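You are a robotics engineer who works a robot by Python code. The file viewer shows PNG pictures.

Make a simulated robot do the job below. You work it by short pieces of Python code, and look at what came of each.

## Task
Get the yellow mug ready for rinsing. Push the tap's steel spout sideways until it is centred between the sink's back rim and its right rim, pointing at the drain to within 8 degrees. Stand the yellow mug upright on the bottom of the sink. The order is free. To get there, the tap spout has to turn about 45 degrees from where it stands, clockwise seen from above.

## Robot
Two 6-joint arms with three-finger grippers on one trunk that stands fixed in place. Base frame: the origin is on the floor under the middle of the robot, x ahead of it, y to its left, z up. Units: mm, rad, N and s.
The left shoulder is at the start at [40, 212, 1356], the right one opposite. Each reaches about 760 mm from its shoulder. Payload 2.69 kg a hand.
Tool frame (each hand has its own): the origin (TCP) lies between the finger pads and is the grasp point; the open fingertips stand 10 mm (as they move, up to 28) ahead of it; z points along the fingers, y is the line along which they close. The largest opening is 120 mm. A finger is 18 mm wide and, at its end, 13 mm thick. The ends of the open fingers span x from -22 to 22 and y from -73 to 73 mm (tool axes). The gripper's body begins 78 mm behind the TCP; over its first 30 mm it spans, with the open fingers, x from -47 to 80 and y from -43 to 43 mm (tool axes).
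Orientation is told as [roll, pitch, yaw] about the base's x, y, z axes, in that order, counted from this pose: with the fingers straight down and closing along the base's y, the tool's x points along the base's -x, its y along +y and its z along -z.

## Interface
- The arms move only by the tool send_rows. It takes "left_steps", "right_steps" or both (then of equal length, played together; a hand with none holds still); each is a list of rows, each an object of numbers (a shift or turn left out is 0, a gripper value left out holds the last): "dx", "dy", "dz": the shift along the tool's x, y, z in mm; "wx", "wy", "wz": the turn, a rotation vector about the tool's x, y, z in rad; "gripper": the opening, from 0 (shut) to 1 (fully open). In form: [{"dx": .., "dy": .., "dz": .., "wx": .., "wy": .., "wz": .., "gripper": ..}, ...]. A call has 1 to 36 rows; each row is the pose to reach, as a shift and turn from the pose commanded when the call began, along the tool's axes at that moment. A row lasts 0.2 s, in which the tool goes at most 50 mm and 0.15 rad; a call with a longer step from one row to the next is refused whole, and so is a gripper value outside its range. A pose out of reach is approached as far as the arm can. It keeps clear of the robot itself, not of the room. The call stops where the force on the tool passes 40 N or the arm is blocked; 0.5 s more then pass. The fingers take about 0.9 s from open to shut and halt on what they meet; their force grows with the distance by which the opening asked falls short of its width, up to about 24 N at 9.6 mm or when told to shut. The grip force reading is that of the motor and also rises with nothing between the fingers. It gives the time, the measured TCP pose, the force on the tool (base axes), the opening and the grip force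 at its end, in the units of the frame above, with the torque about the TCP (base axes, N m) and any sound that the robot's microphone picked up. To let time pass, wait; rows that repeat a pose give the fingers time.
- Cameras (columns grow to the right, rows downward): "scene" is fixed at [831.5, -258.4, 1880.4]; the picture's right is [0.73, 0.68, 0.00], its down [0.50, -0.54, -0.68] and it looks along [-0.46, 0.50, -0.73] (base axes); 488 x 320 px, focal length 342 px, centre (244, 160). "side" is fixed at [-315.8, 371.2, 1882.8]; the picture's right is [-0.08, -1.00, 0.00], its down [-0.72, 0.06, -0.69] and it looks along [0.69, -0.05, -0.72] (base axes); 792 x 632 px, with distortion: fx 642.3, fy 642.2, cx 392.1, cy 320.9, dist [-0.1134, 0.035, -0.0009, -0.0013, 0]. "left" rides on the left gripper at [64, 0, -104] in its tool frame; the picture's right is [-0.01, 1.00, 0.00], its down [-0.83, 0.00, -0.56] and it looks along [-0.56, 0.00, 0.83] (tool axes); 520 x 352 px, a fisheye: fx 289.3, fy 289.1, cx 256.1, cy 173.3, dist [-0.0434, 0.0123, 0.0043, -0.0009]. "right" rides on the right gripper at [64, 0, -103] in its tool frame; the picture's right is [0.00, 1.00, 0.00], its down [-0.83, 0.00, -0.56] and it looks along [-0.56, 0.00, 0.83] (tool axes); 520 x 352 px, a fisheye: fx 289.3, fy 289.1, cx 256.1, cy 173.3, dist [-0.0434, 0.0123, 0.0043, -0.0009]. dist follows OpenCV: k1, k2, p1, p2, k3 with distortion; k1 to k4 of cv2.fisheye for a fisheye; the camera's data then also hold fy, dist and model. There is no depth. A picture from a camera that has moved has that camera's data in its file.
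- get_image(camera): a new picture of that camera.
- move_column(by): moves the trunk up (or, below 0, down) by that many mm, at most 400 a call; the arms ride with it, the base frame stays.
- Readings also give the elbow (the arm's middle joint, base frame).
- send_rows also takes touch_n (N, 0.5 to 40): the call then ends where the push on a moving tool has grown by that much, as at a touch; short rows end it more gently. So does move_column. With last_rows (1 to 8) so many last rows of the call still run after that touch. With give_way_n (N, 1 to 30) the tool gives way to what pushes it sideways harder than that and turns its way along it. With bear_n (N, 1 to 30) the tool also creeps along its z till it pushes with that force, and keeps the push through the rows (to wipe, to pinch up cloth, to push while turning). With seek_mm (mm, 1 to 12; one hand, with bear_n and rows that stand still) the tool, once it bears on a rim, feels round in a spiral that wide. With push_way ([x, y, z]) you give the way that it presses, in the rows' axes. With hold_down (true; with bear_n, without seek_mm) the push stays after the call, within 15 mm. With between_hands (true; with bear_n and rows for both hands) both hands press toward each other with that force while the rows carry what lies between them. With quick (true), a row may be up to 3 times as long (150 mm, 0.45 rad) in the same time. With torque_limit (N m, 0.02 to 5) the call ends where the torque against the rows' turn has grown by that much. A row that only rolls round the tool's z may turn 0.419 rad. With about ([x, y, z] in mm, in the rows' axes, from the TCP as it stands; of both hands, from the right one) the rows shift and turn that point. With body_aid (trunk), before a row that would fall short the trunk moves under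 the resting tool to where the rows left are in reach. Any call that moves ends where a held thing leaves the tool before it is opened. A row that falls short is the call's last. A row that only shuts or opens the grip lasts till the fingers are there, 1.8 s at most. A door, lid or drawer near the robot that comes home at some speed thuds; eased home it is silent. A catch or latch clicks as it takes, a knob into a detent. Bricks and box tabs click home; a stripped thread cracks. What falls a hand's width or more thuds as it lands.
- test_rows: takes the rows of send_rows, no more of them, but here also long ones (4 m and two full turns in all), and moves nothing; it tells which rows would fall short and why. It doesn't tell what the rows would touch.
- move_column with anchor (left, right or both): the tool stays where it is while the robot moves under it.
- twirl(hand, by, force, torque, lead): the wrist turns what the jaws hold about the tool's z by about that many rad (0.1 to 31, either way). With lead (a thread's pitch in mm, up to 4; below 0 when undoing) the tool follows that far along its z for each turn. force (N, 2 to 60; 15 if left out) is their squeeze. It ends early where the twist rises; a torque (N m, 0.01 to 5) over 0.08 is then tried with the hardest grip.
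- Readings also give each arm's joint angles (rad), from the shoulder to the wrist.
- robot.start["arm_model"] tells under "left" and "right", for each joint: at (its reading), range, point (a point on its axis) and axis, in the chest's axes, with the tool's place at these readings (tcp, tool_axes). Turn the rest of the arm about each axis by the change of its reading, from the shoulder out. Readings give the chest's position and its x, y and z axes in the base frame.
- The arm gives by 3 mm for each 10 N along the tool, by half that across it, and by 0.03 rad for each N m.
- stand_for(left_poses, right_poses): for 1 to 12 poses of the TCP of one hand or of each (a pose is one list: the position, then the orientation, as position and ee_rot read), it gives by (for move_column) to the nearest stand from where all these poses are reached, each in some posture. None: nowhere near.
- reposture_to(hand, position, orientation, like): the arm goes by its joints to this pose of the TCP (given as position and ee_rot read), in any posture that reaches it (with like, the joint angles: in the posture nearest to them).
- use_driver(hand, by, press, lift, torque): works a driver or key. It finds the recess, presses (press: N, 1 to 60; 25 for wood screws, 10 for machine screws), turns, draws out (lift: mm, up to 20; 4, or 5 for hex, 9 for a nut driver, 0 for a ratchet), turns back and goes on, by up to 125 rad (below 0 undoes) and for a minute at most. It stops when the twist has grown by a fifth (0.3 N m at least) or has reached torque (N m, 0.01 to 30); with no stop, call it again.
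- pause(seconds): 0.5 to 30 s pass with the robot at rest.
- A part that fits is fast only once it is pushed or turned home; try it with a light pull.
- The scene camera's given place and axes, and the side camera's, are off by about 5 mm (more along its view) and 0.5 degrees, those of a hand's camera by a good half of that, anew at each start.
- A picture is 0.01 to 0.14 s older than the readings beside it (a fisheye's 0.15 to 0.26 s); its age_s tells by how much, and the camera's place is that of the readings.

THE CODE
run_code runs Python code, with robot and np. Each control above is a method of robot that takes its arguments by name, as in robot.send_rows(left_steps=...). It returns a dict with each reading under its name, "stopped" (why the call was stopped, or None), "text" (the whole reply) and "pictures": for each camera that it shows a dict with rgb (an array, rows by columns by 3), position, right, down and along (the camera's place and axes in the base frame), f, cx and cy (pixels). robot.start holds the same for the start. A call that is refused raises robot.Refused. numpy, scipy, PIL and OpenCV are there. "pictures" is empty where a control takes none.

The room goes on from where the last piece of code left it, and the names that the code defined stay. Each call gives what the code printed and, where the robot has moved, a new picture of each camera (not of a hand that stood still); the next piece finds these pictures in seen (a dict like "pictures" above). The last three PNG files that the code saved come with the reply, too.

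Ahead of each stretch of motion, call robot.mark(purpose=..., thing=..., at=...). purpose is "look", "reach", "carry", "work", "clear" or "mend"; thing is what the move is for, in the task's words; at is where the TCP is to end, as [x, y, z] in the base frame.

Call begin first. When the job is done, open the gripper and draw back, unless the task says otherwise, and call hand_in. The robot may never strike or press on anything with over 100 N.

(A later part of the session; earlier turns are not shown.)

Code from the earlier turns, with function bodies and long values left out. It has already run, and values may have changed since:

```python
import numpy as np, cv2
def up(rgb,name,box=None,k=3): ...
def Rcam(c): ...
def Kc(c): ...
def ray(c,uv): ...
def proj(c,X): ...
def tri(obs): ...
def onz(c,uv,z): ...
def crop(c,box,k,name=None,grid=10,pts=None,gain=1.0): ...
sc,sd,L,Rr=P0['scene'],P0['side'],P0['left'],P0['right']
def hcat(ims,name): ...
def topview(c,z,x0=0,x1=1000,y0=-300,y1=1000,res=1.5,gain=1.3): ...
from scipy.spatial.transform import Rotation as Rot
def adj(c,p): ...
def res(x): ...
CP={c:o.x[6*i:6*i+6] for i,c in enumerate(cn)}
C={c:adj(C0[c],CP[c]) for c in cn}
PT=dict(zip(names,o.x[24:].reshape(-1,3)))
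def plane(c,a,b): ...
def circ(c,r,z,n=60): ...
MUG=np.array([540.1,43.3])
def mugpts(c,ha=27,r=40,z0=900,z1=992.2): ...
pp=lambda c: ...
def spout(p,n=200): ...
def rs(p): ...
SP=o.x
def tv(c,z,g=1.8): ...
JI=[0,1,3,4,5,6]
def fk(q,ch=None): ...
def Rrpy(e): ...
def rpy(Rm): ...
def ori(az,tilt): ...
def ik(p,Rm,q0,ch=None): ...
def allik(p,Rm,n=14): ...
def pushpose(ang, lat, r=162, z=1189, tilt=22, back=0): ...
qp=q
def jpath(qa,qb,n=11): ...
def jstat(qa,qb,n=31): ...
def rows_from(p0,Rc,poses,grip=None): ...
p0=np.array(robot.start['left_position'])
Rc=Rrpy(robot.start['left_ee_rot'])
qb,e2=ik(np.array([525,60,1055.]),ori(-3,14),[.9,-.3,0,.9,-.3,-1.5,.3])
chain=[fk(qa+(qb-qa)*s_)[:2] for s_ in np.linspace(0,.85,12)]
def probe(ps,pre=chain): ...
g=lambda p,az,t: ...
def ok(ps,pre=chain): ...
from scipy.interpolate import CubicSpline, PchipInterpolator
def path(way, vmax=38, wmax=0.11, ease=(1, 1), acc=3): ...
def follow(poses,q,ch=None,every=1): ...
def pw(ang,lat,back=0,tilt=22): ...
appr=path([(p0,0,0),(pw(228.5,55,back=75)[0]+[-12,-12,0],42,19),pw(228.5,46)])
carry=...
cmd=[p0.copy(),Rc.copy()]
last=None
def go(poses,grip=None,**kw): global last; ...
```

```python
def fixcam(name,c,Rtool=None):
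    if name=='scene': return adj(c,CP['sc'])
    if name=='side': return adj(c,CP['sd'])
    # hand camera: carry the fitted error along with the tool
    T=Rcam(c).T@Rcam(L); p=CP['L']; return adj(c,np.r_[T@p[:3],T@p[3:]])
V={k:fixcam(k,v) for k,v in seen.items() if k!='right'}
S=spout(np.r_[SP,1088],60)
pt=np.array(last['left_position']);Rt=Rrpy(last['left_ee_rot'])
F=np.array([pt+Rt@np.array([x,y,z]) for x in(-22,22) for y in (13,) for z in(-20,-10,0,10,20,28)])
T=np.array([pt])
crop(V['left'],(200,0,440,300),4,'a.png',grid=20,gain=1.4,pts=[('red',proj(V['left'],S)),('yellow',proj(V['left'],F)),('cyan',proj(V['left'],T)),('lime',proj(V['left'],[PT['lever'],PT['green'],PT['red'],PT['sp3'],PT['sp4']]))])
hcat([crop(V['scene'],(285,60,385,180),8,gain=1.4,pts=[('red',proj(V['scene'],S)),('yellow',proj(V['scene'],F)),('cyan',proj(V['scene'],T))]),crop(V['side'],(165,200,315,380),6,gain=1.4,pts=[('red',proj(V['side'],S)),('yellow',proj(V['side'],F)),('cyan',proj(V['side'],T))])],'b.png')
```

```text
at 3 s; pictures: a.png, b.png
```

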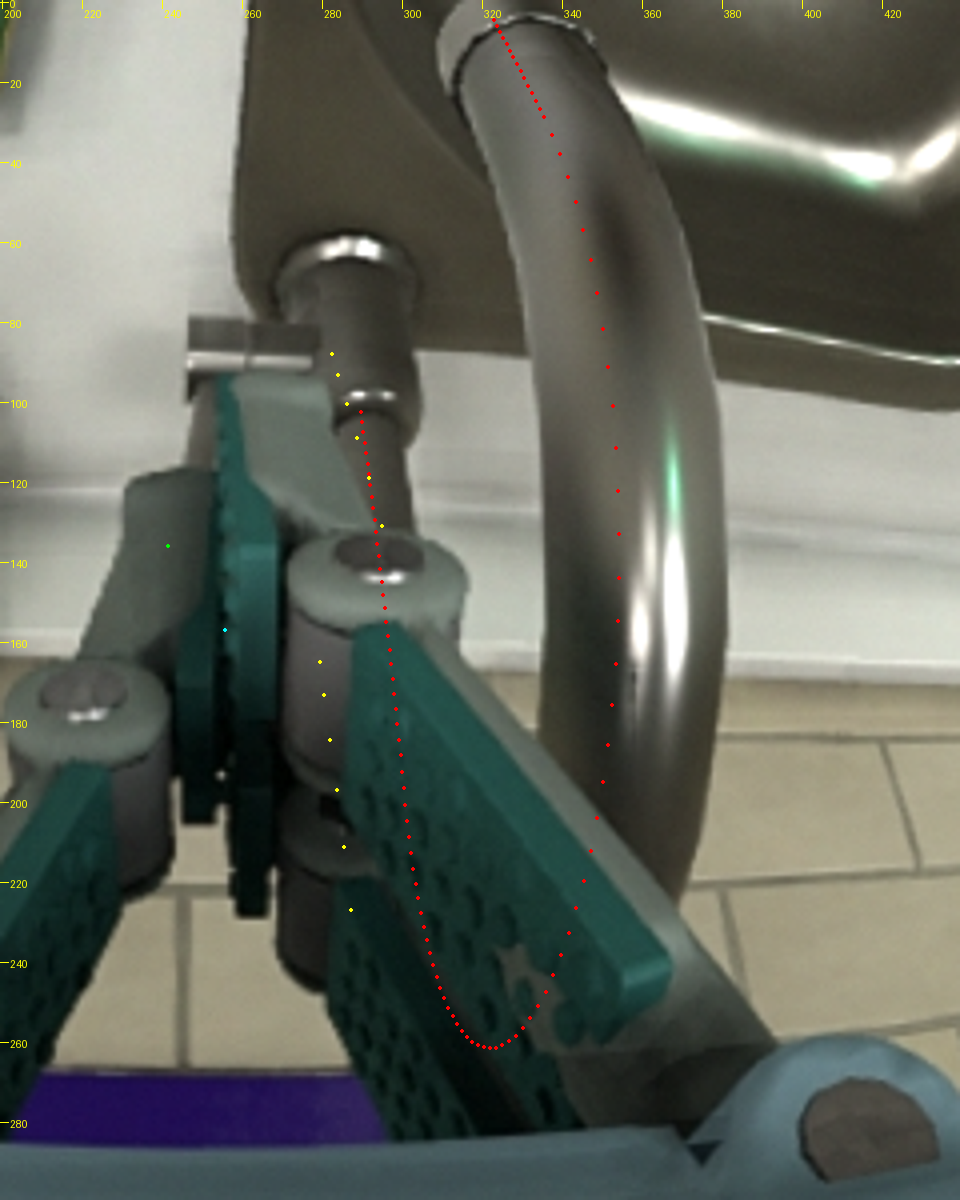

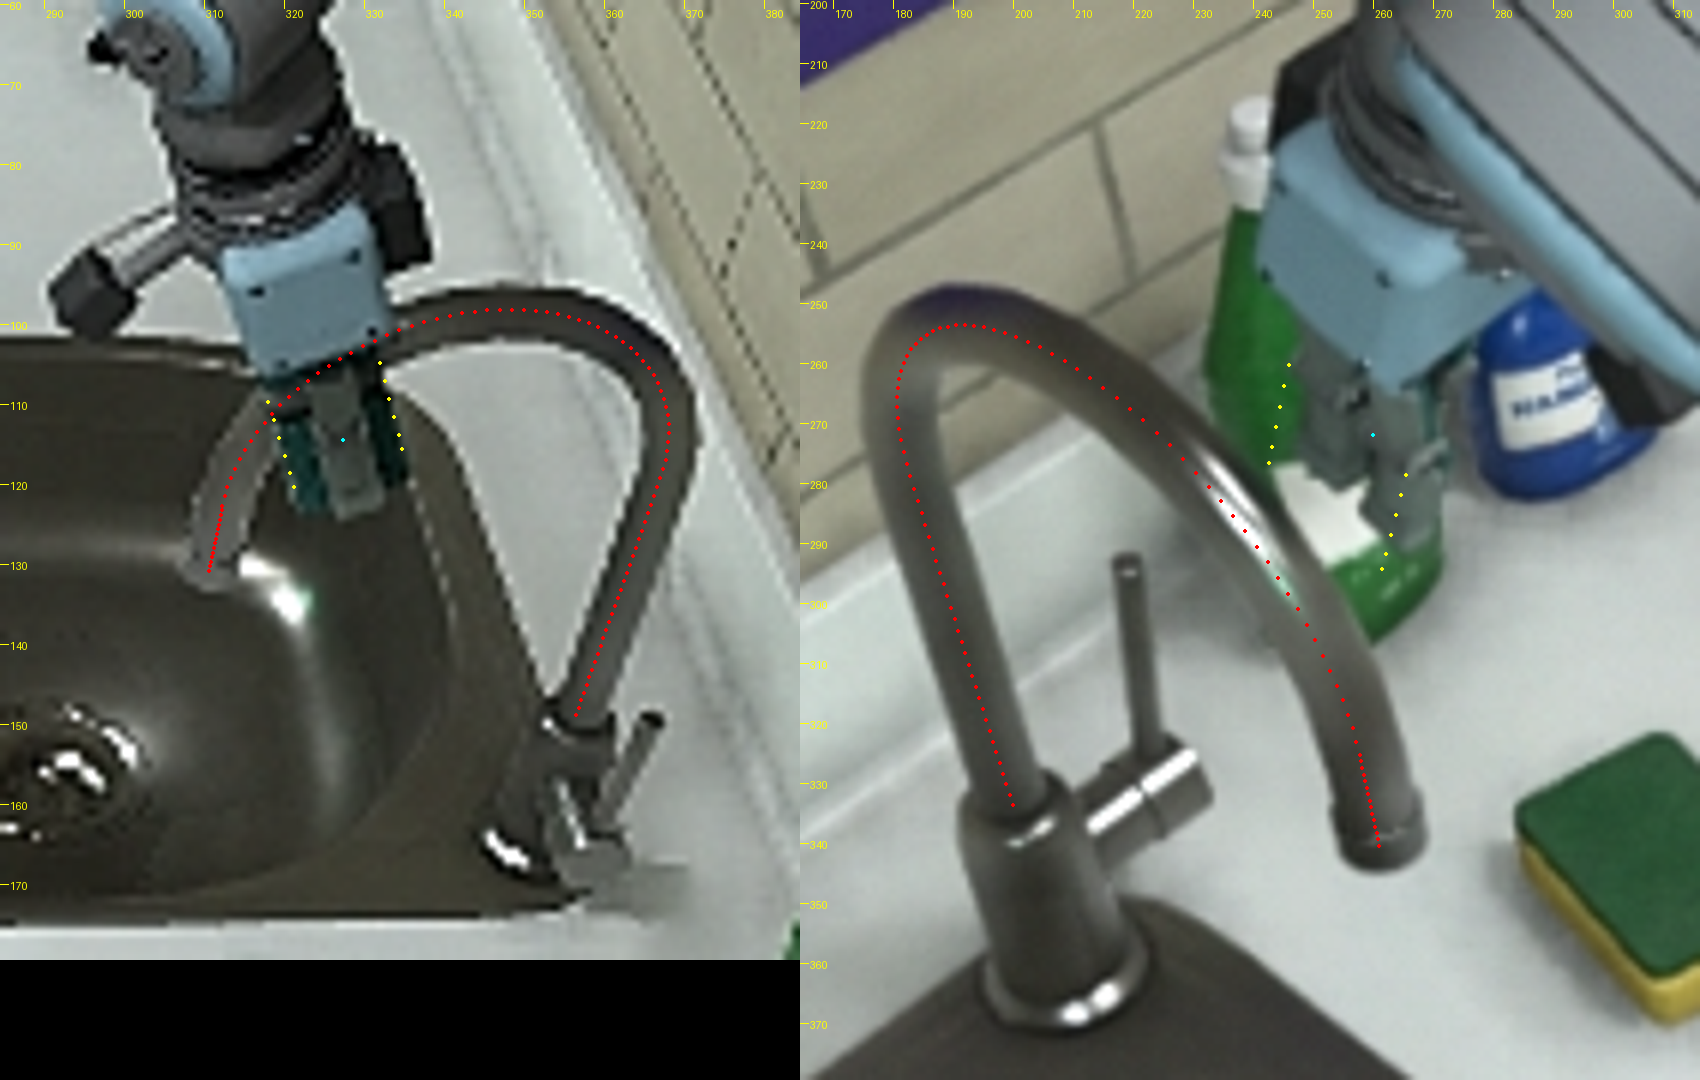

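```python
way=[pw(228.5,46),pw(228.5,32)]+[pw(a,25) for a in np.linspace(226,181.5,10)]
push=path(way,vmax=9.5,acc=2)
print(len(push),robot.test_rows(left_steps=rows_from(cmd[0],cmd[1],push))['text'])
robot.mark(purpose='work',thing="the tap's steel spout",at=[float(v) for v in push[-1][0]])
r=go(push)
```

```text
19 every row is in reach
time: 7.2
left_position: [382.7, 643.3, 1197.9]
left_ee_rot: [0.002, -0.389, 0.022]
left_wrist_force: [0.2, -1.3, 0.2]
left_wrist_torque: [-0.03, 0.0, -0.03]
left_finger_gap: 0.2
left_finger_force: 19.7
left_joint angles: [-0.532, 1.951, 0.0, 0.911, 2.433, -1.049, -0.688]
left_elbow: [117.4, 483.2, 1434.6]
right_position: [553.4, -211.6, 1135.4]
right_ee_rot: [0.0, 0.002, 0.0]
right_wrist_force: [0.7, 0.3, 0.0]
right_wrist_torque: [0.02, 0.0, -0.01]
right_finger_gap: 119.9
right_finger_force: 0.1
right_joint angles: [1.216, 0.0, 0.0, 0.791, 0.0, -2.007, 0.002]
right_elbow: [329.4, -212.7, 1280.2]
left joints allow a turn about the tool's z of: [2.269, -3.665]
trunk travel left (down, up): [-483.0, 14.0]
chest position: [0.7, -0.6, 1357.8]
chest axes: [[1.0, 0.0, -0.0003], [0.0, 1.0, 0.0001], [0.0003, -0.0001, 1.0]]
aim [ 382.06  643.75 1196.96] [0.0, -0.384, 0.026]
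at 7 s; pictures: scene, left, side
```

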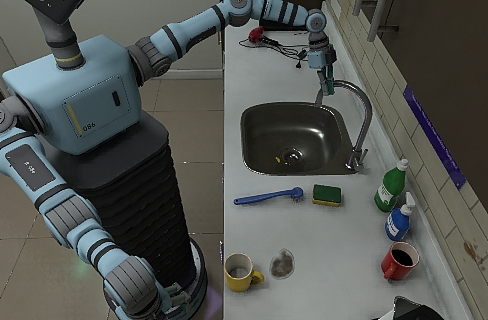

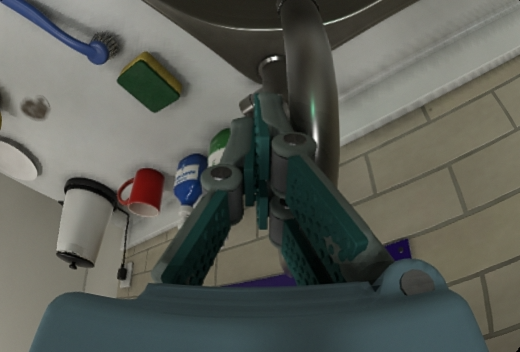

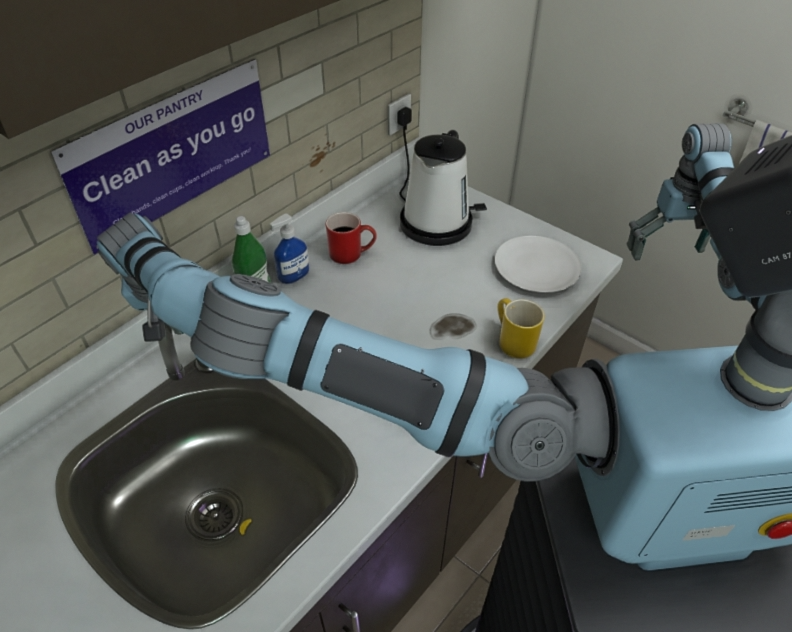

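```python
V={k:fixcam(k,v) for k,v in seen.items() if k!='right'}
def SS(a): 
    p=np.r_[SP,1088]; p[2]=np.radians(a); return spout(p,60)
def ov(c): return [('red',proj(c,SS(182))),('cyan',proj(c,SS(190))),('yellow',proj(c,SS(174)))]
hcat([crop(V['scene'],(295,65,385,180),7,gain=1.4,pts=ov(V['scene'])),crop(V['side'],(130,290,240,400),7,gain=1.4,pts=ov(V['side'])),crop(V['left'],(240,0,380,230),3,gain=1.4,pts=ov(V['left']))],'b.png')
```

```text
at 7 s; pictures: b.png
```

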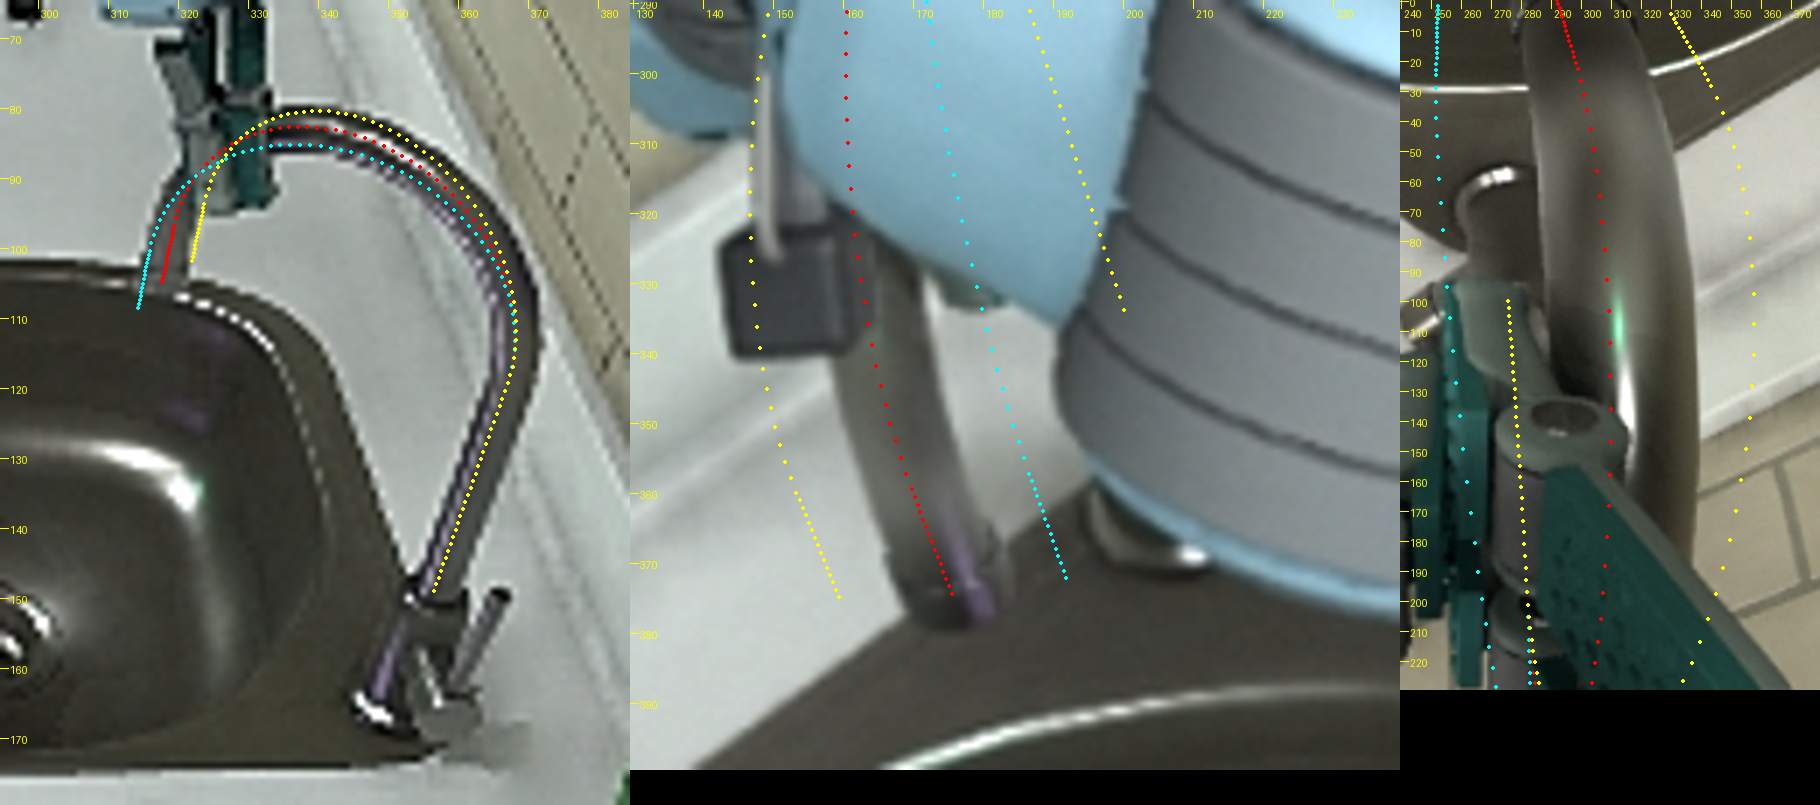

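```python
back=path([(cmd[0],1.5,22),((384,590,1203),1,21.5),((395,505,1215),0,20)],vmax=36,acc=2)
qa=follow(back,np.array(last['left_joint angles']))
t=robot.test_rows(left_steps=rows_from(cmd[0],cmd[1],back))['text']; print(t)
pb=np.array([500,255,1062.]); Rb=ori(-5,17)
qb2,e2=ik(pb,Rb,[.9,-.3,0,.9,-.3,-1.5,.3]); print(qb2,e2,jstat(qa,qb2))
assert t.startswith('every')
robot.mark(purpose='clear',thing="the tap's steel spout",at=[float(v) for v in back[-1][0]])
r=go(back)
robot.mark(purpose='reach',thing="the yellow mug",at=[float(v) for v in pb])
try:
    r=robot.reposture_to(hand='left',position=[float(v) for v in pb],orientation=[float(v) for v in rpy(Rb)],like=[float(v) for v in qb2]); last=r
    print(r['text']); cmd[:]=[pb.copy(),Rb] if not r['stopped'] else [np.array(r['left_position']),Rrpy(r['left_ee_rot'])]
except robot.Refused as e: print('refused',e)
```

```text
0 [ 382.  635. 1198.] [-0.48  1.93  0.97  2.36 -1.04 -0.63] 0.0 elb [ 113.  486. 1437.]
1 [ 383.  609. 1201.] [-0.3   1.87  1.16  2.12 -1.06 -0.43] 0.0 elb [  92.  492. 1433.]
2 [ 385.  574. 1205.] [-0.14  1.81  1.35  1.92 -1.12 -0.22] 0.0 elb [  78.  496. 1424.]
3 [ 389.  539. 1210.] [-0.1   1.82  1.5   1.85 -1.13 -0.07] 0.0 elb [  75.  495. 1428.]
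4 [ 393.  514. 1214.] [-0.13  1.88  1.59  1.87 -1.09  0.02] 0.0 elb [  79.  491. 1443.]
5 [ 395.  505. 1215.] [-0.14  1.91  1.61  1.89 -1.07  0.04] 0.0 elb [  81.  488. 1450.]
every row is in reach
[ 0.64  0.16  0.    1.63  0.19 -1.97 -0.06] 3.6613706227187156e-11 ('low', array([ 463.,  374., 1032.]), 'sink', 30, 'off', 118, 'ymax', np.float64(521.0))
time: 8.8
left_position: [394.4, 506.0, 1217.1]
left_ee_rot: [0.006, -0.347, 0.0]
left_wrist_force: [0.1, 0.1, 0.7]
left_wrist_torque: [0.0, 0.03, -0.01]
left_finger_gap: 0.2
left_finger_force: 19.8
left_joint angles: [-0.134, 1.915, 0.0, 1.613, 1.888, -1.075, 0.047]
left_elbow: [81.5, 489.3, 1450.6]
right_position: [553.2, -211.6, 1135.6]
right_ee_rot: [0.0, 0.002, 0.0]
right_wrist_force: [-0.5, -0.9, -0.9]
right_wrist_torque: [0.01, 0.02, -0.03]
right_finger_gap: 119.9
right_finger_force: 0.1
right_joint angles: [1.216, 0.0, 0.0, 0.791, 0.0, -2.009, 0.0]
right_elbow: [329.4, -212.7, 1280.2]
left joints allow a turn about the tool's z of: [2.967, -2.967]
trunk travel left (down, up): [-483.0, 14.0]
chest position: [0.5, -0.7, 1357.8]
chest axes: [[1.0, 0.0, -0.0001], [0.0, 1.0, 0.0002], [0.0001, -0.0002, 1.0]]
aim [ 395.  505. 1215.] [0.0, -0.349, -0.0]
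time: 11.6
left_position: [500.3, 255.6, 1061.6]
left_ee_rot: [0.004, -0.296, -0.088]
left_wrist_force: [-0.3, 0.0, -0.7]
left_wrist_torque: [-0.05, -0.01, -0.04]
left_finger_gap: 0.2
left_finger_force: 19.8
left_joint angles: [0.641, 0.157, 0.0, 1.628, 0.183, -1.97, -0.065]
left_elbow: [236.5, 255.0, 1140.8]
right_position: [553.3, -211.4, 1135.6]
right_ee_rot: [0.0, 0.002, 0.0]
right_wrist_force: [0.1, 0.1, -0.1]
right_wrist_torque: [0.01, 0.0, -0.02]
right_finger_gap: 119.9
right_finger_force: 0.1
right_joint angles: [1.216, 0.0, 0.0, 0.791, 0.0, -2.007, 0.002]
right_elbow: [329.4, -212.7, 1280.2]
trunk travel left (down, up): [-483.0, 14.0]
chest position: [0.6, -0.4, 1357.8]
chest axes: [[1.0, 0.0, -0.0002], [0.0, 1.0, -0.0001], [0.0002, 0.0001, 1.0]]
at 12 s; pictures: scene, left, side
```

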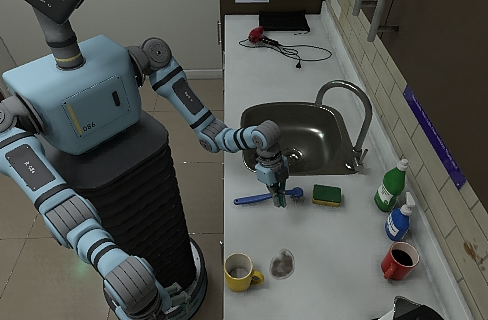

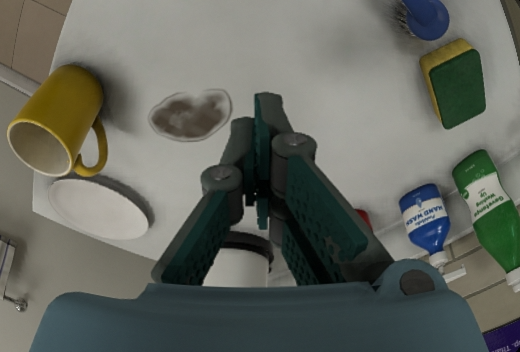

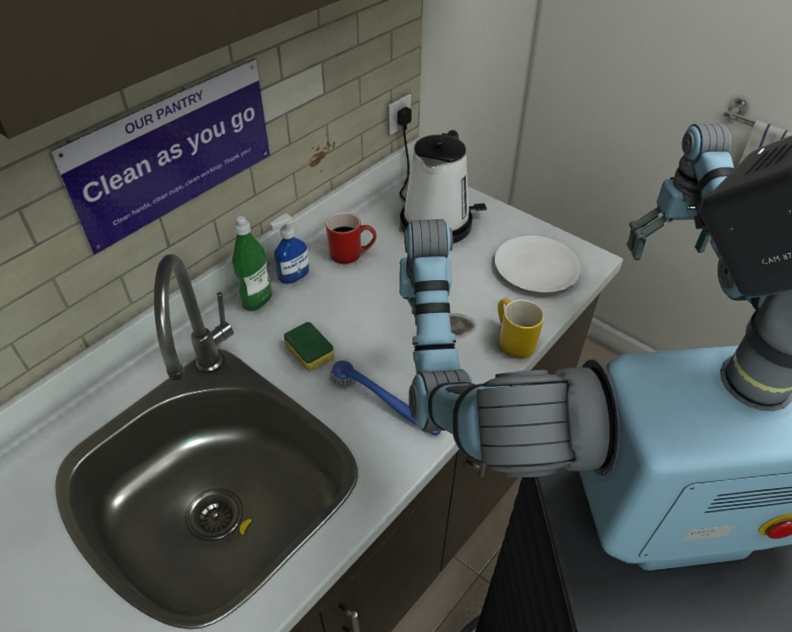

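```python
V={k:fixcam(k,v) for k,v in seen.items() if k!='right'}
a,b,h=mugpts(MUG,r=39)
pp=lambda c:[('red',proj(c,a)),('cyan',proj(c,b)),('blue',proj(c,h)),('lime',proj(c,[PT['corner'],PT['sp1'],PT['sp2'],PT['sp3'],PT['sp4'],PT['head'],PT['green']]))]
hcat([crop(V['left'],(0,50,130,230),6,gain=1.4,pts=pp(V['left'])),crop(V['left'],(390,0,520,180),6,gain=1.4,pts=pp(V['left']))],'a.png')
print('mug, left+right hand cameras',tri([(V['left'],(39.5,149.5)),(C['R'],(484,91))]))
print('all',tri([(V['left'],(39.5,149.5)),(C['R'],(484,91)),(C['sc'],(237.6,265.4)),(C['sd'],(523.7,313.2))]))
```

```text
mug, left+right hand cameras (array([541.77,  46.  , 990.53]), [1.3, 1.3])
all (array([540.88,  44.07, 991.1 ]), [2.9, 0.6, 1.9, 1.0])
at 12 s; pictures: a.png
```

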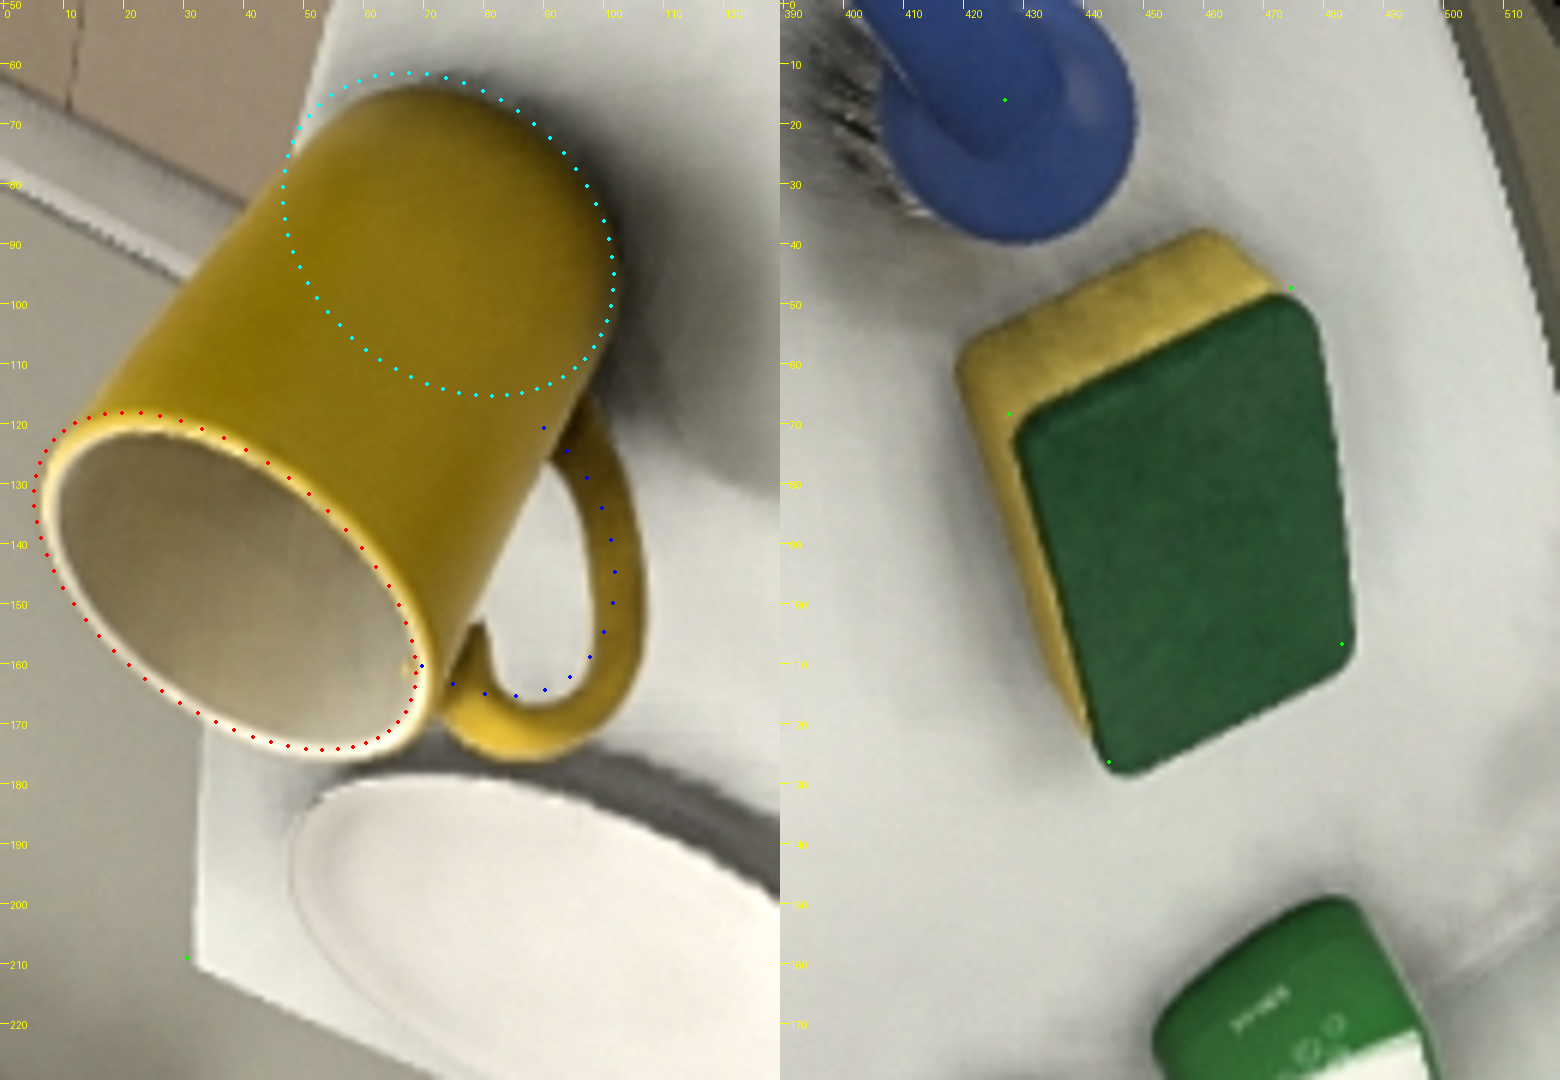

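```python
G=np.array([541,44.5,968.])
app=path([(cmd[0],-5,17),((528,145,1047),-7,10.5),((540,68,1026),-8,7),((541,50,1002),-8,7),(G,-8,7)],vmax=30,acc=3)
follow(app,np.array(last['left_joint angles']))
t=robot.test_rows(left_steps=rows_from(cmd[0],cmd[1],app))['text']; print(t)
assert t.startswith('every')
robot.mark(purpose='reach',thing="the yellow mug",at=[float(v) for v in G])
r=go(app,[min(1,(i+1)/4) for i in range(len(app))])
```

```text
0 [ 501.  250. 1062.] [ 0.64  0.14  1.62  0.17 -1.97 -0.07] 0.0 elb [ 236.  254. 1142.]
1 [ 506.  237. 1061.] [ 0.66  0.1   1.58  0.12 -1.97 -0.08] 0.0 elb [ 242.  240. 1145.]
2 [ 512.  213. 1058.] [ 0.7   0.02  1.51  0.05 -1.96 -0.09] 0.0 elb [ 250.  218. 1151.]
3 [ 519.  186. 1054.] [ 0.73 -0.06  1.42 -0.03 -1.94 -0.09] 0.0 elb [ 257.  195. 1159.]
4 [ 525.  158. 1049.] [ 0.77 -0.13  1.32 -0.09 -1.9  -0.08] 0.0 elb [ 263.  174. 1169.]
5 [ 531.  130. 1044.] [ 0.81 -0.19  1.21 -0.14 -1.86 -0.05] 0.0 elb [ 269.  156. 1181.]
6 [ 536.  102. 1038.] [ 0.87 -0.25  1.07 -0.17 -1.8  -0.01] 0.0 elb [ 275.  140. 1195.]
7 [ 539.   74. 1029.] [ 0.92 -0.29  0.91 -0.19 -1.72  0.04] 0.0 elb [ 280.  127. 1210.]
8 [ 541.   54. 1010.] [ 0.95 -0.32  0.76 -0.2  -1.61  0.09] 0.0 elb [ 282.  118. 1218.]
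9 [541.  46. 987.] [ 0.96 -0.33  0.63 -0.2  -1.5   0.12] 0.0 elb [ 284.  117. 1222.]
10 [541.  45. 973.] [ 0.98 -0.32  0.53 -0.19 -1.41  0.14] 0.0 elb [ 287.  118. 1227.]
11 [541.  44. 968.] [ 0.99 -0.32  0.49 -0.19 -1.38  0.15] 0.0 elb [ 289.  119. 1230.]
every row is in reach
time: 14.5
left_position: [541.3, 44.9, 969.9]
left_ee_rot: [0.0, -0.121, -0.143]
left_wrist_force: [0.9, 0.1, 0.4]
left_wrist_torque: [-0.01, 0.01, -0.02]
left_finger_gap: 120.1
left_finger_force: 0.1
left_joint angles: [1.005, -0.321, 0.0, 0.469, -0.188, -1.381, 0.147]
left_elbow: [289.6, 117.8, 1230.4]
right_position: [553.3, -211.7, 1135.6]
right_ee_rot: [0.0, 0.002, 0.0]
right_wrist_force: [0.0, 0.7, 0.6]
right_wrist_torque: [0.0, 0.01, 0.0]
right_finger_gap: 119.9
right_finger_force: 0.1
right_joint angles: [1.216, 0.0, 0.0, 0.791, 0.0, -2.009, 0.002]
right_elbow: [329.4, -212.7, 1280.2]
left joints allow a turn about the tool's z of: [3.142, -2.793]
trunk travel left (down, up): [-483.0, 14.0]
chest position: [0.6, -0.7, 1357.8]
chest axes: [[1.0, 0.0, -0.0002], [0.0, 1.0, 0.0001], [0.0002, -0.0001, 1.0]]
aim [541.   44.5 968. ] [0.0, -0.122, -0.14]
at 14 s; pictures: scene, left, side
```

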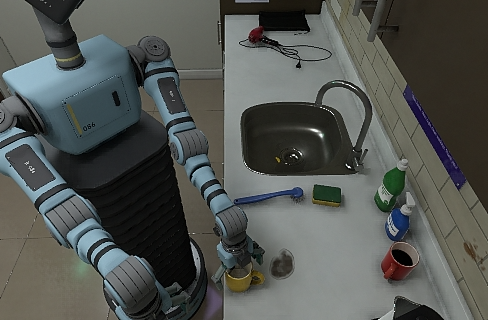

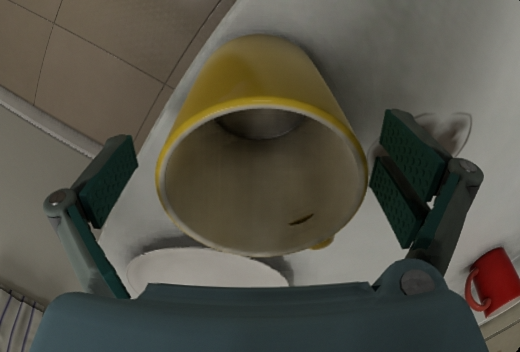

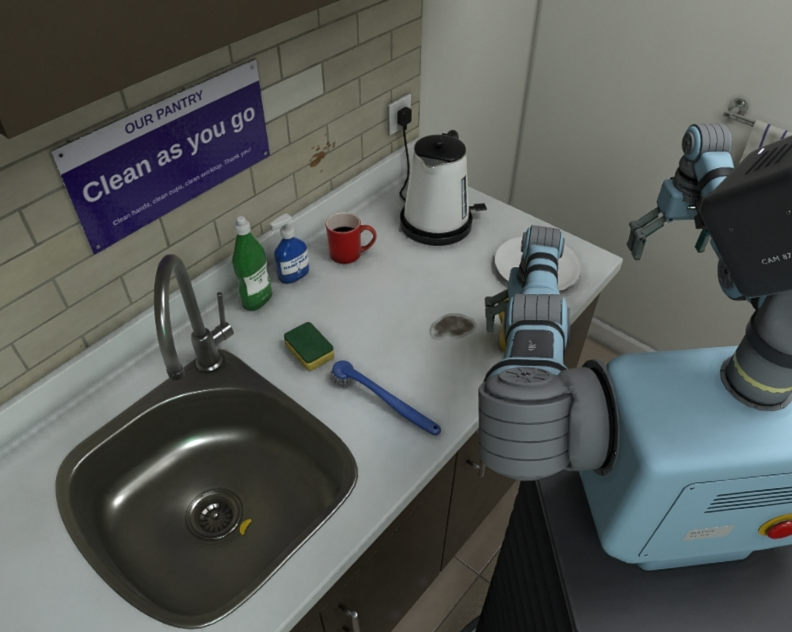

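```python
V={k:fixcam(k,v) for k,v in seen.items() if k!='right'}
a,b,h=mugpts(G[:2],r=39)
crop(V['left'],(90,10,470,290),4,'a.png',grid=20,gain=1.6,pts=[('red',proj(V['left'],a)),('cyan',proj(V['left'],b)),('blue',proj(V['left'],h))])
```

```text
at 14 s; pictures: a.png
```

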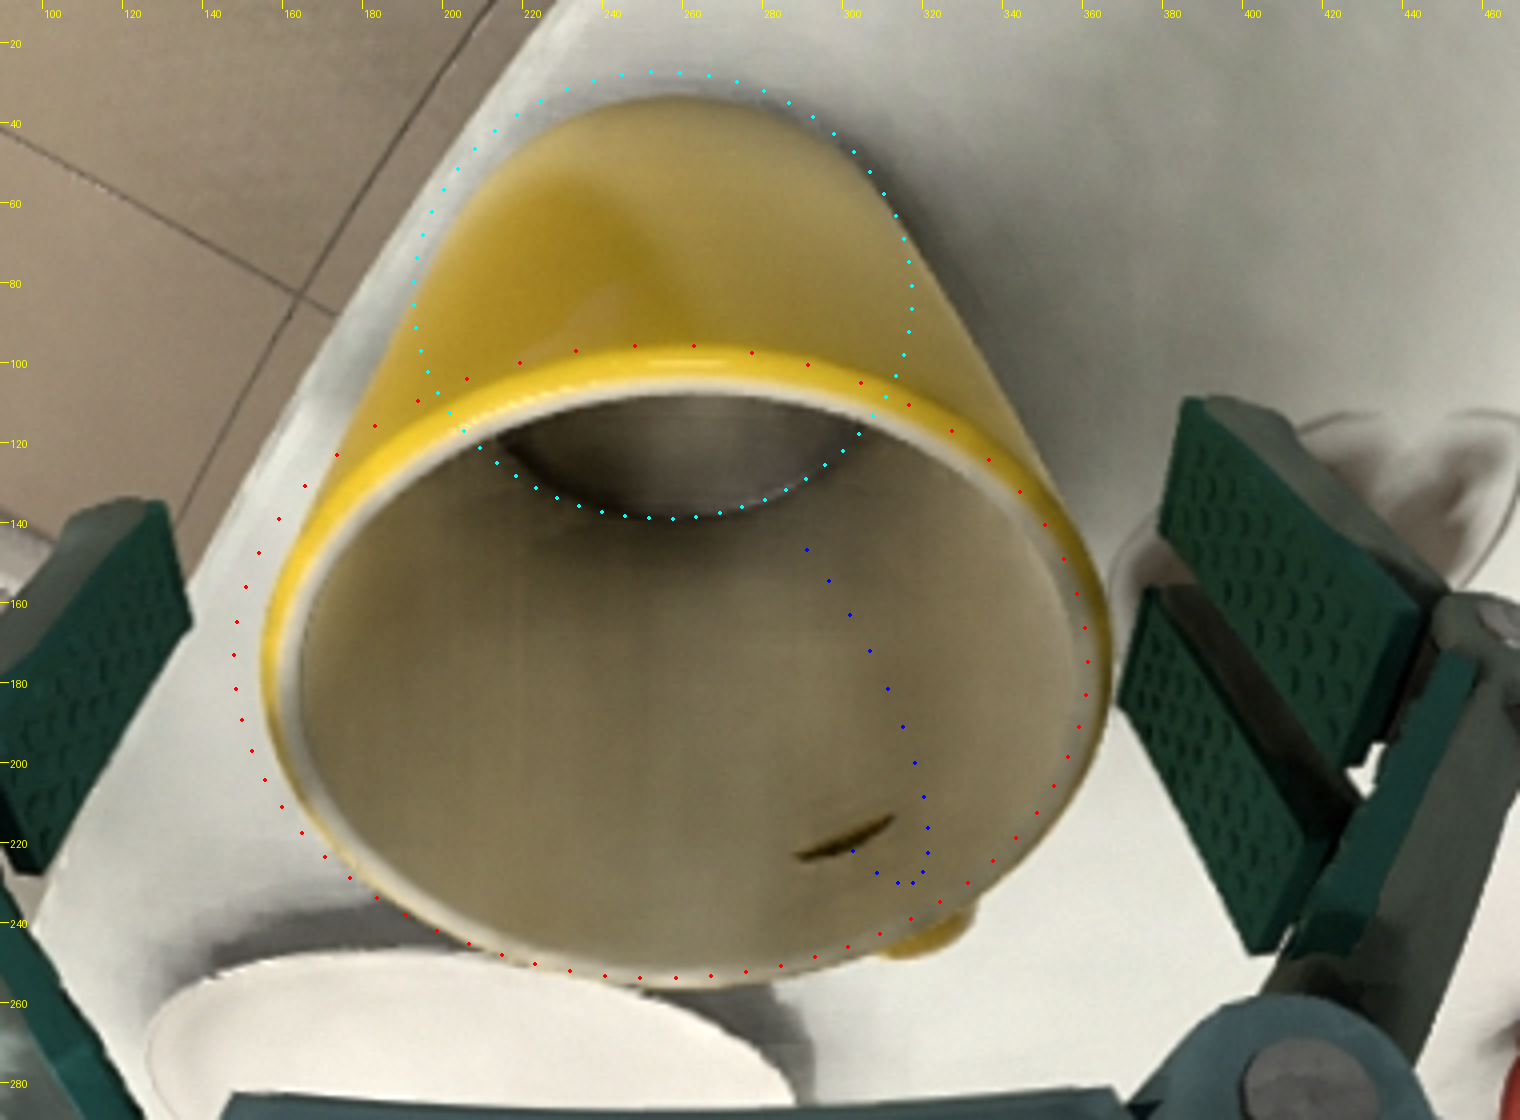

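```python
G2=G+np.array([0.5,1.8,0]); Rg=ori(-8,7)
robot.mark(purpose='reach',thing="the yellow mug",at=[float(v) for v in G2])
r=go([(G2,Rg)]*4,[0.82,0.68,0.5,0.5])
PL=np.array([318,556.])
carry=path([(G2,-8,7),((541,56,1000),-8,7),((538,120,1028),-1,7),((502,292,1033),25,7),((418,442,1028),54,7),((338,533,995),69,7),((*PL,925),70,7),((*PL,852),70,7)],vmax=36,acc=3)
follow(carry,np.array(last['left_joint angles']))
print(len(carry),robot.test_rows(left_steps=rows_from(cmd[0],cmd[1],carry+[(np.r_[PL,820],ori(70,7))]))['text'])
```

```text
time: 15.7
left_position: [542.9, 46.5, 968.1]
left_ee_rot: [0.0, -0.123, -0.143]
left_wrist_force: [-1.6, 0.0, 0.6]
left_mean force: [-0.72, -0.08, 0.04]
left_wrist_torque: [-0.02, 0.0, -0.02]
left_finger_gap: 77.3
left_finger_force: 24.0
left_joint angles: [1.009, -0.318, 0.0, 0.463, -0.183, -1.375, 0.145]
left_elbow: [290.1, 121.1, 1231.6]
right_position: [553.1, -211.6, 1135.6]
right_ee_rot: [0.0, 0.002, 0.0]
right_wrist_force: [0.9, 0.5, 0.0]
right_mean force: [0.0, 0.33, 0.17]
right_wrist_torque: [0.02, -0.01, -0.01]
right_finger_gap: 119.9
right_finger_force: 0.0
right_joint angles: [1.216, 0.0, 0.0, 0.791, 0.0, -2.009, 0.002]
right_elbow: [329.4, -212.7, 1280.2]
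left joints allow a turn about the tool's z of: [3.142, -2.793]
trunk travel left (down, up): [-483.0, 14.0]
chest position: [0.4, -0.7, 1357.8]
chest axes: [[1.0, 0.0, 0.0], [0.0, 1.0, 0.0001], [0.0, -0.0001, 1.0]]
aim [541.5  46.3 968. ] [0.0, -0.122, -0.14]
0 [541.  47. 974.] [ 0.98 -0.32  0.54 -0.19 -1.42  0.13] 0.0 elb [ 287.  120. 1226.]
1 [541.  51. 991.] [ 0.95 -0.32  0.67 -0.2  -1.52  0.11] 0.0 elb [ 283.  119. 1219.]
2 [ 540.   70. 1012.] [ 0.92 -0.3   0.83 -0.19 -1.65  0.08] 0.0 elb [ 280.  126. 1210.]
3 [ 539.  102. 1025.] [ 0.89 -0.24  0.97 -0.17 -1.75  0.08] 0.0 elb [ 279.  142. 1200.]
4 [ 537.  137. 1029.] [ 0.86 -0.17  1.06 -0.13 -1.8   0.11] 0.0 elb [ 277.  161. 1191.]
5 [ 532.  171. 1031.] [ 0.83 -0.1   1.14 -0.09 -1.85  0.14] 0.0 elb [ 275.  181. 1182.]
6 [ 525.  205. 1032.] [ 0.8  -0.03  1.2  -0.05 -1.89  0.19] 0.0 elb [ 271.  204. 1175.]
7 [ 517.  239. 1033.] [ 0.78  0.05  1.26  0.01 -1.92  0.25] 0.0 elb [ 265.  227. 1169.]
8 [ 508.  273. 1033.] [ 0.75  0.13  1.3   0.07 -1.94  0.32] 0.0 elb [ 259.  251. 1165.]
9 [ 497.  306. 1033.] [ 0.73  0.22  1.34  0.13 -1.95  0.4 ] 0.0 elb [ 251.  276. 1162.]
10 [ 483.  338. 1033.] [ 0.69  0.31  1.37  0.21 -1.96  0.49] 0.0 elb [ 239.  301. 1160.]
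11 [ 467.  369. 1032.] [ 0.65  0.4   1.41  0.29 -1.97  0.59] 0.0 elb [ 225.  326. 1159.]
12 [ 448.  398. 1031.] [ 0.6   0.5   1.45  0.38 -1.96  0.69] 0.0 elb [ 208.  352. 1160.]
13 [ 429.  427. 1029.] [ 0.54  0.6   1.47  0.47 -1.94  0.79] 0.0 elb [ 188.  377. 1164.]
14 [ 408.  455. 1027.] [ 0.47  0.7   1.48  0.57 -1.9   0.88] 0.0 elb [ 167.  401. 1171.]
15 [ 386.  481. 1021.] [ 0.39  0.81  1.49  0.68 -1.83  0.97] 0.0 elb [ 142.  424. 1181.]
16 [ 363.  506. 1012.] [ 0.29  0.91  1.48  0.78 -1.74  1.05] 0.0 elb [ 118.  443. 1193.]
17 [341. 529. 998.] [ 0.18  0.99  1.45  0.87 -1.63  1.09] 0.0 elb [  96.  457. 1206.]
18 [327. 546. 972.] [ 0.11  1.    1.38  0.89 -1.52  1.05] 0.0 elb [  85.  459. 1204.]
19 [319. 555. 939.] [ 0.1   0.95  1.27  0.85 -1.43  0.99] 0.0 elb [  85.  450. 1192.]
20 [318. 556. 904.] [ 0.14  0.87  1.14  0.77 -1.35  0.91] 0.0 elb [  94.  435. 1174.]
21 [318. 556. 875.] [ 0.19  0.8   1.01  0.71 -1.28  0.84] 0.0 elb [ 106.  422. 1163.]
22 [318. 556. 858.] [ 0.23  0.76  0.91  0.68 -1.22  0.79] 0.0 elb [ 115.  414. 1157.]
23 [318. 556. 852.] [ 0.24  0.75  0.87  0.67 -1.2   0.77] 0.0 elb [ 118.  411. 1156.]
24 every row is in reach
at 16 s; pictures: scene, left, side
```

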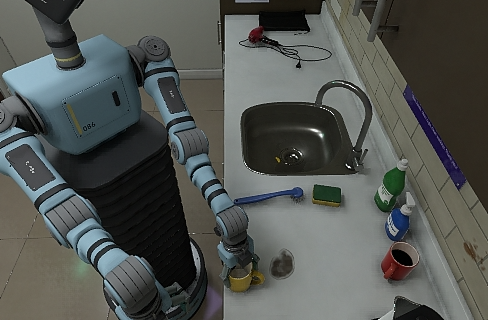

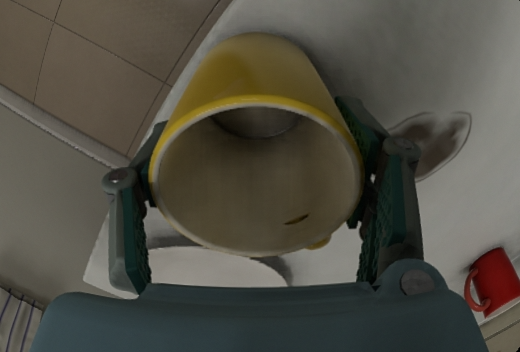

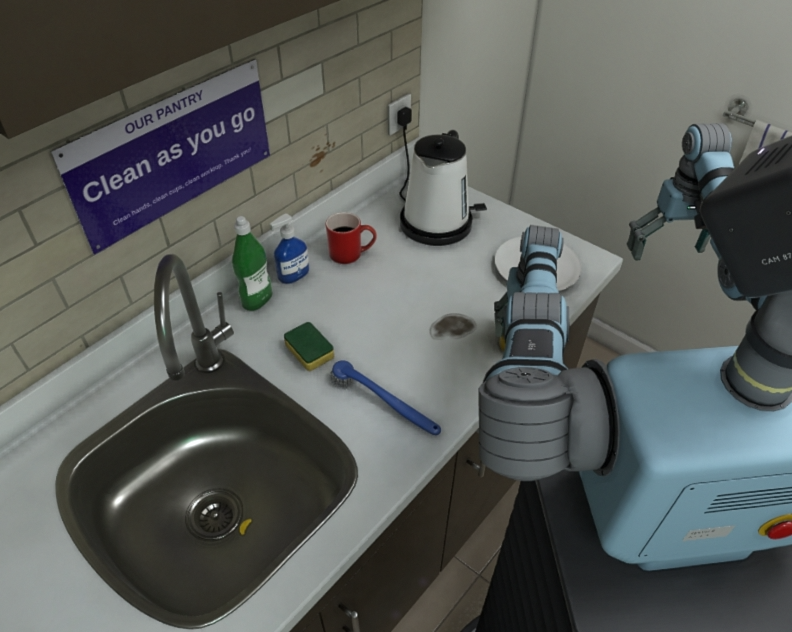

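```python
robot.mark(purpose='carry',thing="the yellow mug",at=[float(PL[0]),float(PL[1]),852.])
r=go(carry)
```

```text
time: 21.1
left_position: [316.8, 555.8, 852.3]
left_ee_rot: [0.002, -0.124, 1.222]
left_wrist_force: [-0.2, 0.9, -3.2]
left_wrist_torque: [-0.03, -0.02, 0.01]
left_finger_gap: 77.3
left_finger_force: 23.4
left_joint angles: [0.234, 0.752, 0.0, 0.888, 0.67, -1.211, 0.785]
left_elbow: [114.3, 414.7, 1154.9]
right_position: [553.8, -211.3, 1136.4]
right_ee_rot: [0.0, 0.002, 0.0]
right_wrist_force: [0.4, 0.0, 0.4]
right_wrist_torque: [0.0, -0.01, 0.02]
right_finger_gap: 119.9
right_finger_force: 0.1
right_joint angles: [1.216, 0.0, 0.0, 0.791, 0.0, -2.009, 0.002]
right_elbow: [329.4, -212.7, 1280.2]
left joints allow a turn about the tool's z of: [3.665, -2.094]
trunk travel left (down, up): [-483.0, 14.0]
chest position: [0.8, 0.2, 1357.8]
chest axes: [[1.0, 0.0, -0.0004], [0.0, 1.0, -0.0006], [0.0004, 0.0006, 1.0]]
aim [318. 556. 852.] [-0.0, -0.122, 1.222]
at 21 s; pictures: scene, left, side
```

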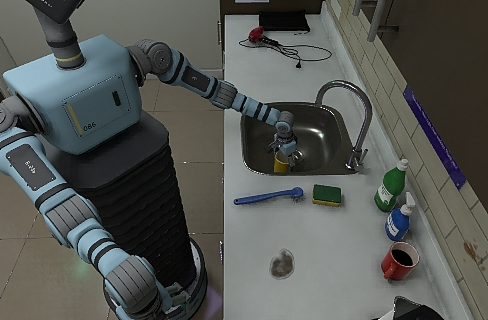

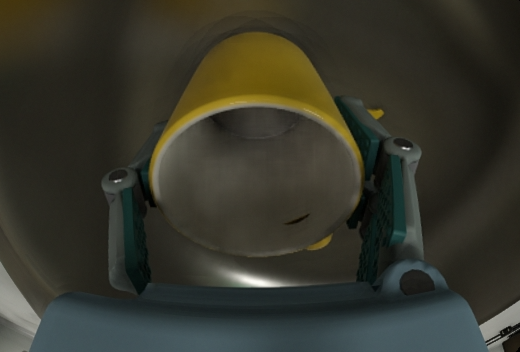

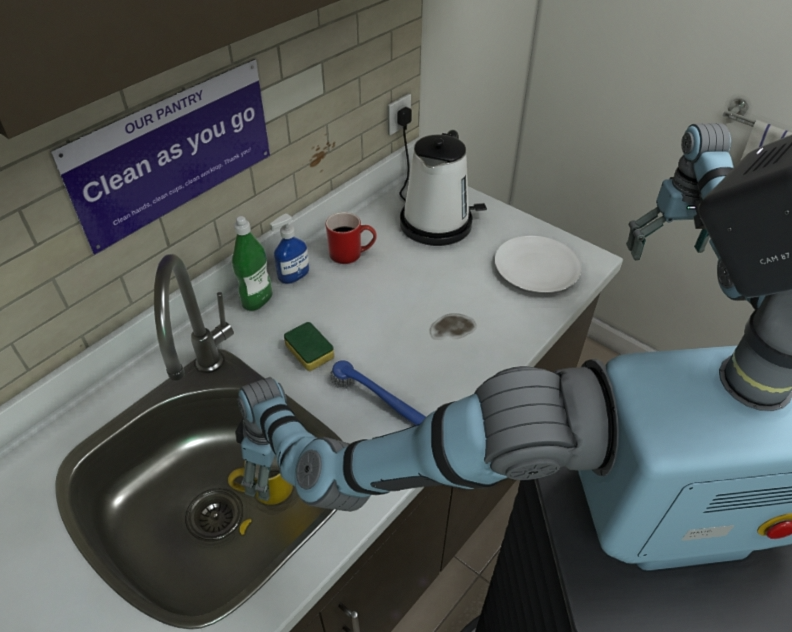

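```python
Rp=ori(70,7)
down=[(np.r_[PL,z],Rp) for z in [847,842,838]+list(np.arange(835.5,817,-2.5))]
robot.mark(purpose='carry',thing="the yellow mug",at=[float(PL[0]),float(PL[1]),830.])
r=go(down,touch_n=3)
```

```text
time: 22.7
left_position: [317.5, 556.8, 837.4]
left_ee_rot: [0.002, -0.117, 1.22]
left_wrist_force: [0.2, 0.4, -2.3]
left_wrist_torque: [-0.07, -0.03, -0.02]
left_finger_gap: 77.3
left_finger_force: 24.4
left_joint angles: [0.281, 0.723, 0.0, 0.775, 0.649, -1.154, 0.73]
left_elbow: [127.6, 407.4, 1153.2]
right_position: [554.0, -211.2, 1136.3]
right_ee_rot: [0.0, 0.002, -0.001]
right_wrist_force: [-0.1, 0.0, -0.4]
right_wrist_torque: [-0.02, 0.0, 0.0]
right_finger_gap: 119.9
right_finger_force: 0.0
right_joint angles: [1.216, 0.0, 0.0, 0.791, 0.0, -2.009, 0.002]
right_elbow: [329.4, -212.7, 1280.2]
left joints allow a turn about the tool's z of: [3.665, -2.269]
trunk travel left (down, up): [-483.0, 14.0]
chest position: [1.8, 1.1, 1355.5]
chest axes: [[1.0, 0.0, -0.0006], [0.0, 1.0, -0.0008], [0.0006, 0.0008, 1.0]]
stopped in row 5 (left hand): the force on the tool changed by as much as was asked; the commanded pose now lies on the row's line, as far along as the tool got
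aim [318. 556. 818.] [-0.0, -0.122, 1.222]
at 23 s; pictures: scene, left, side
```

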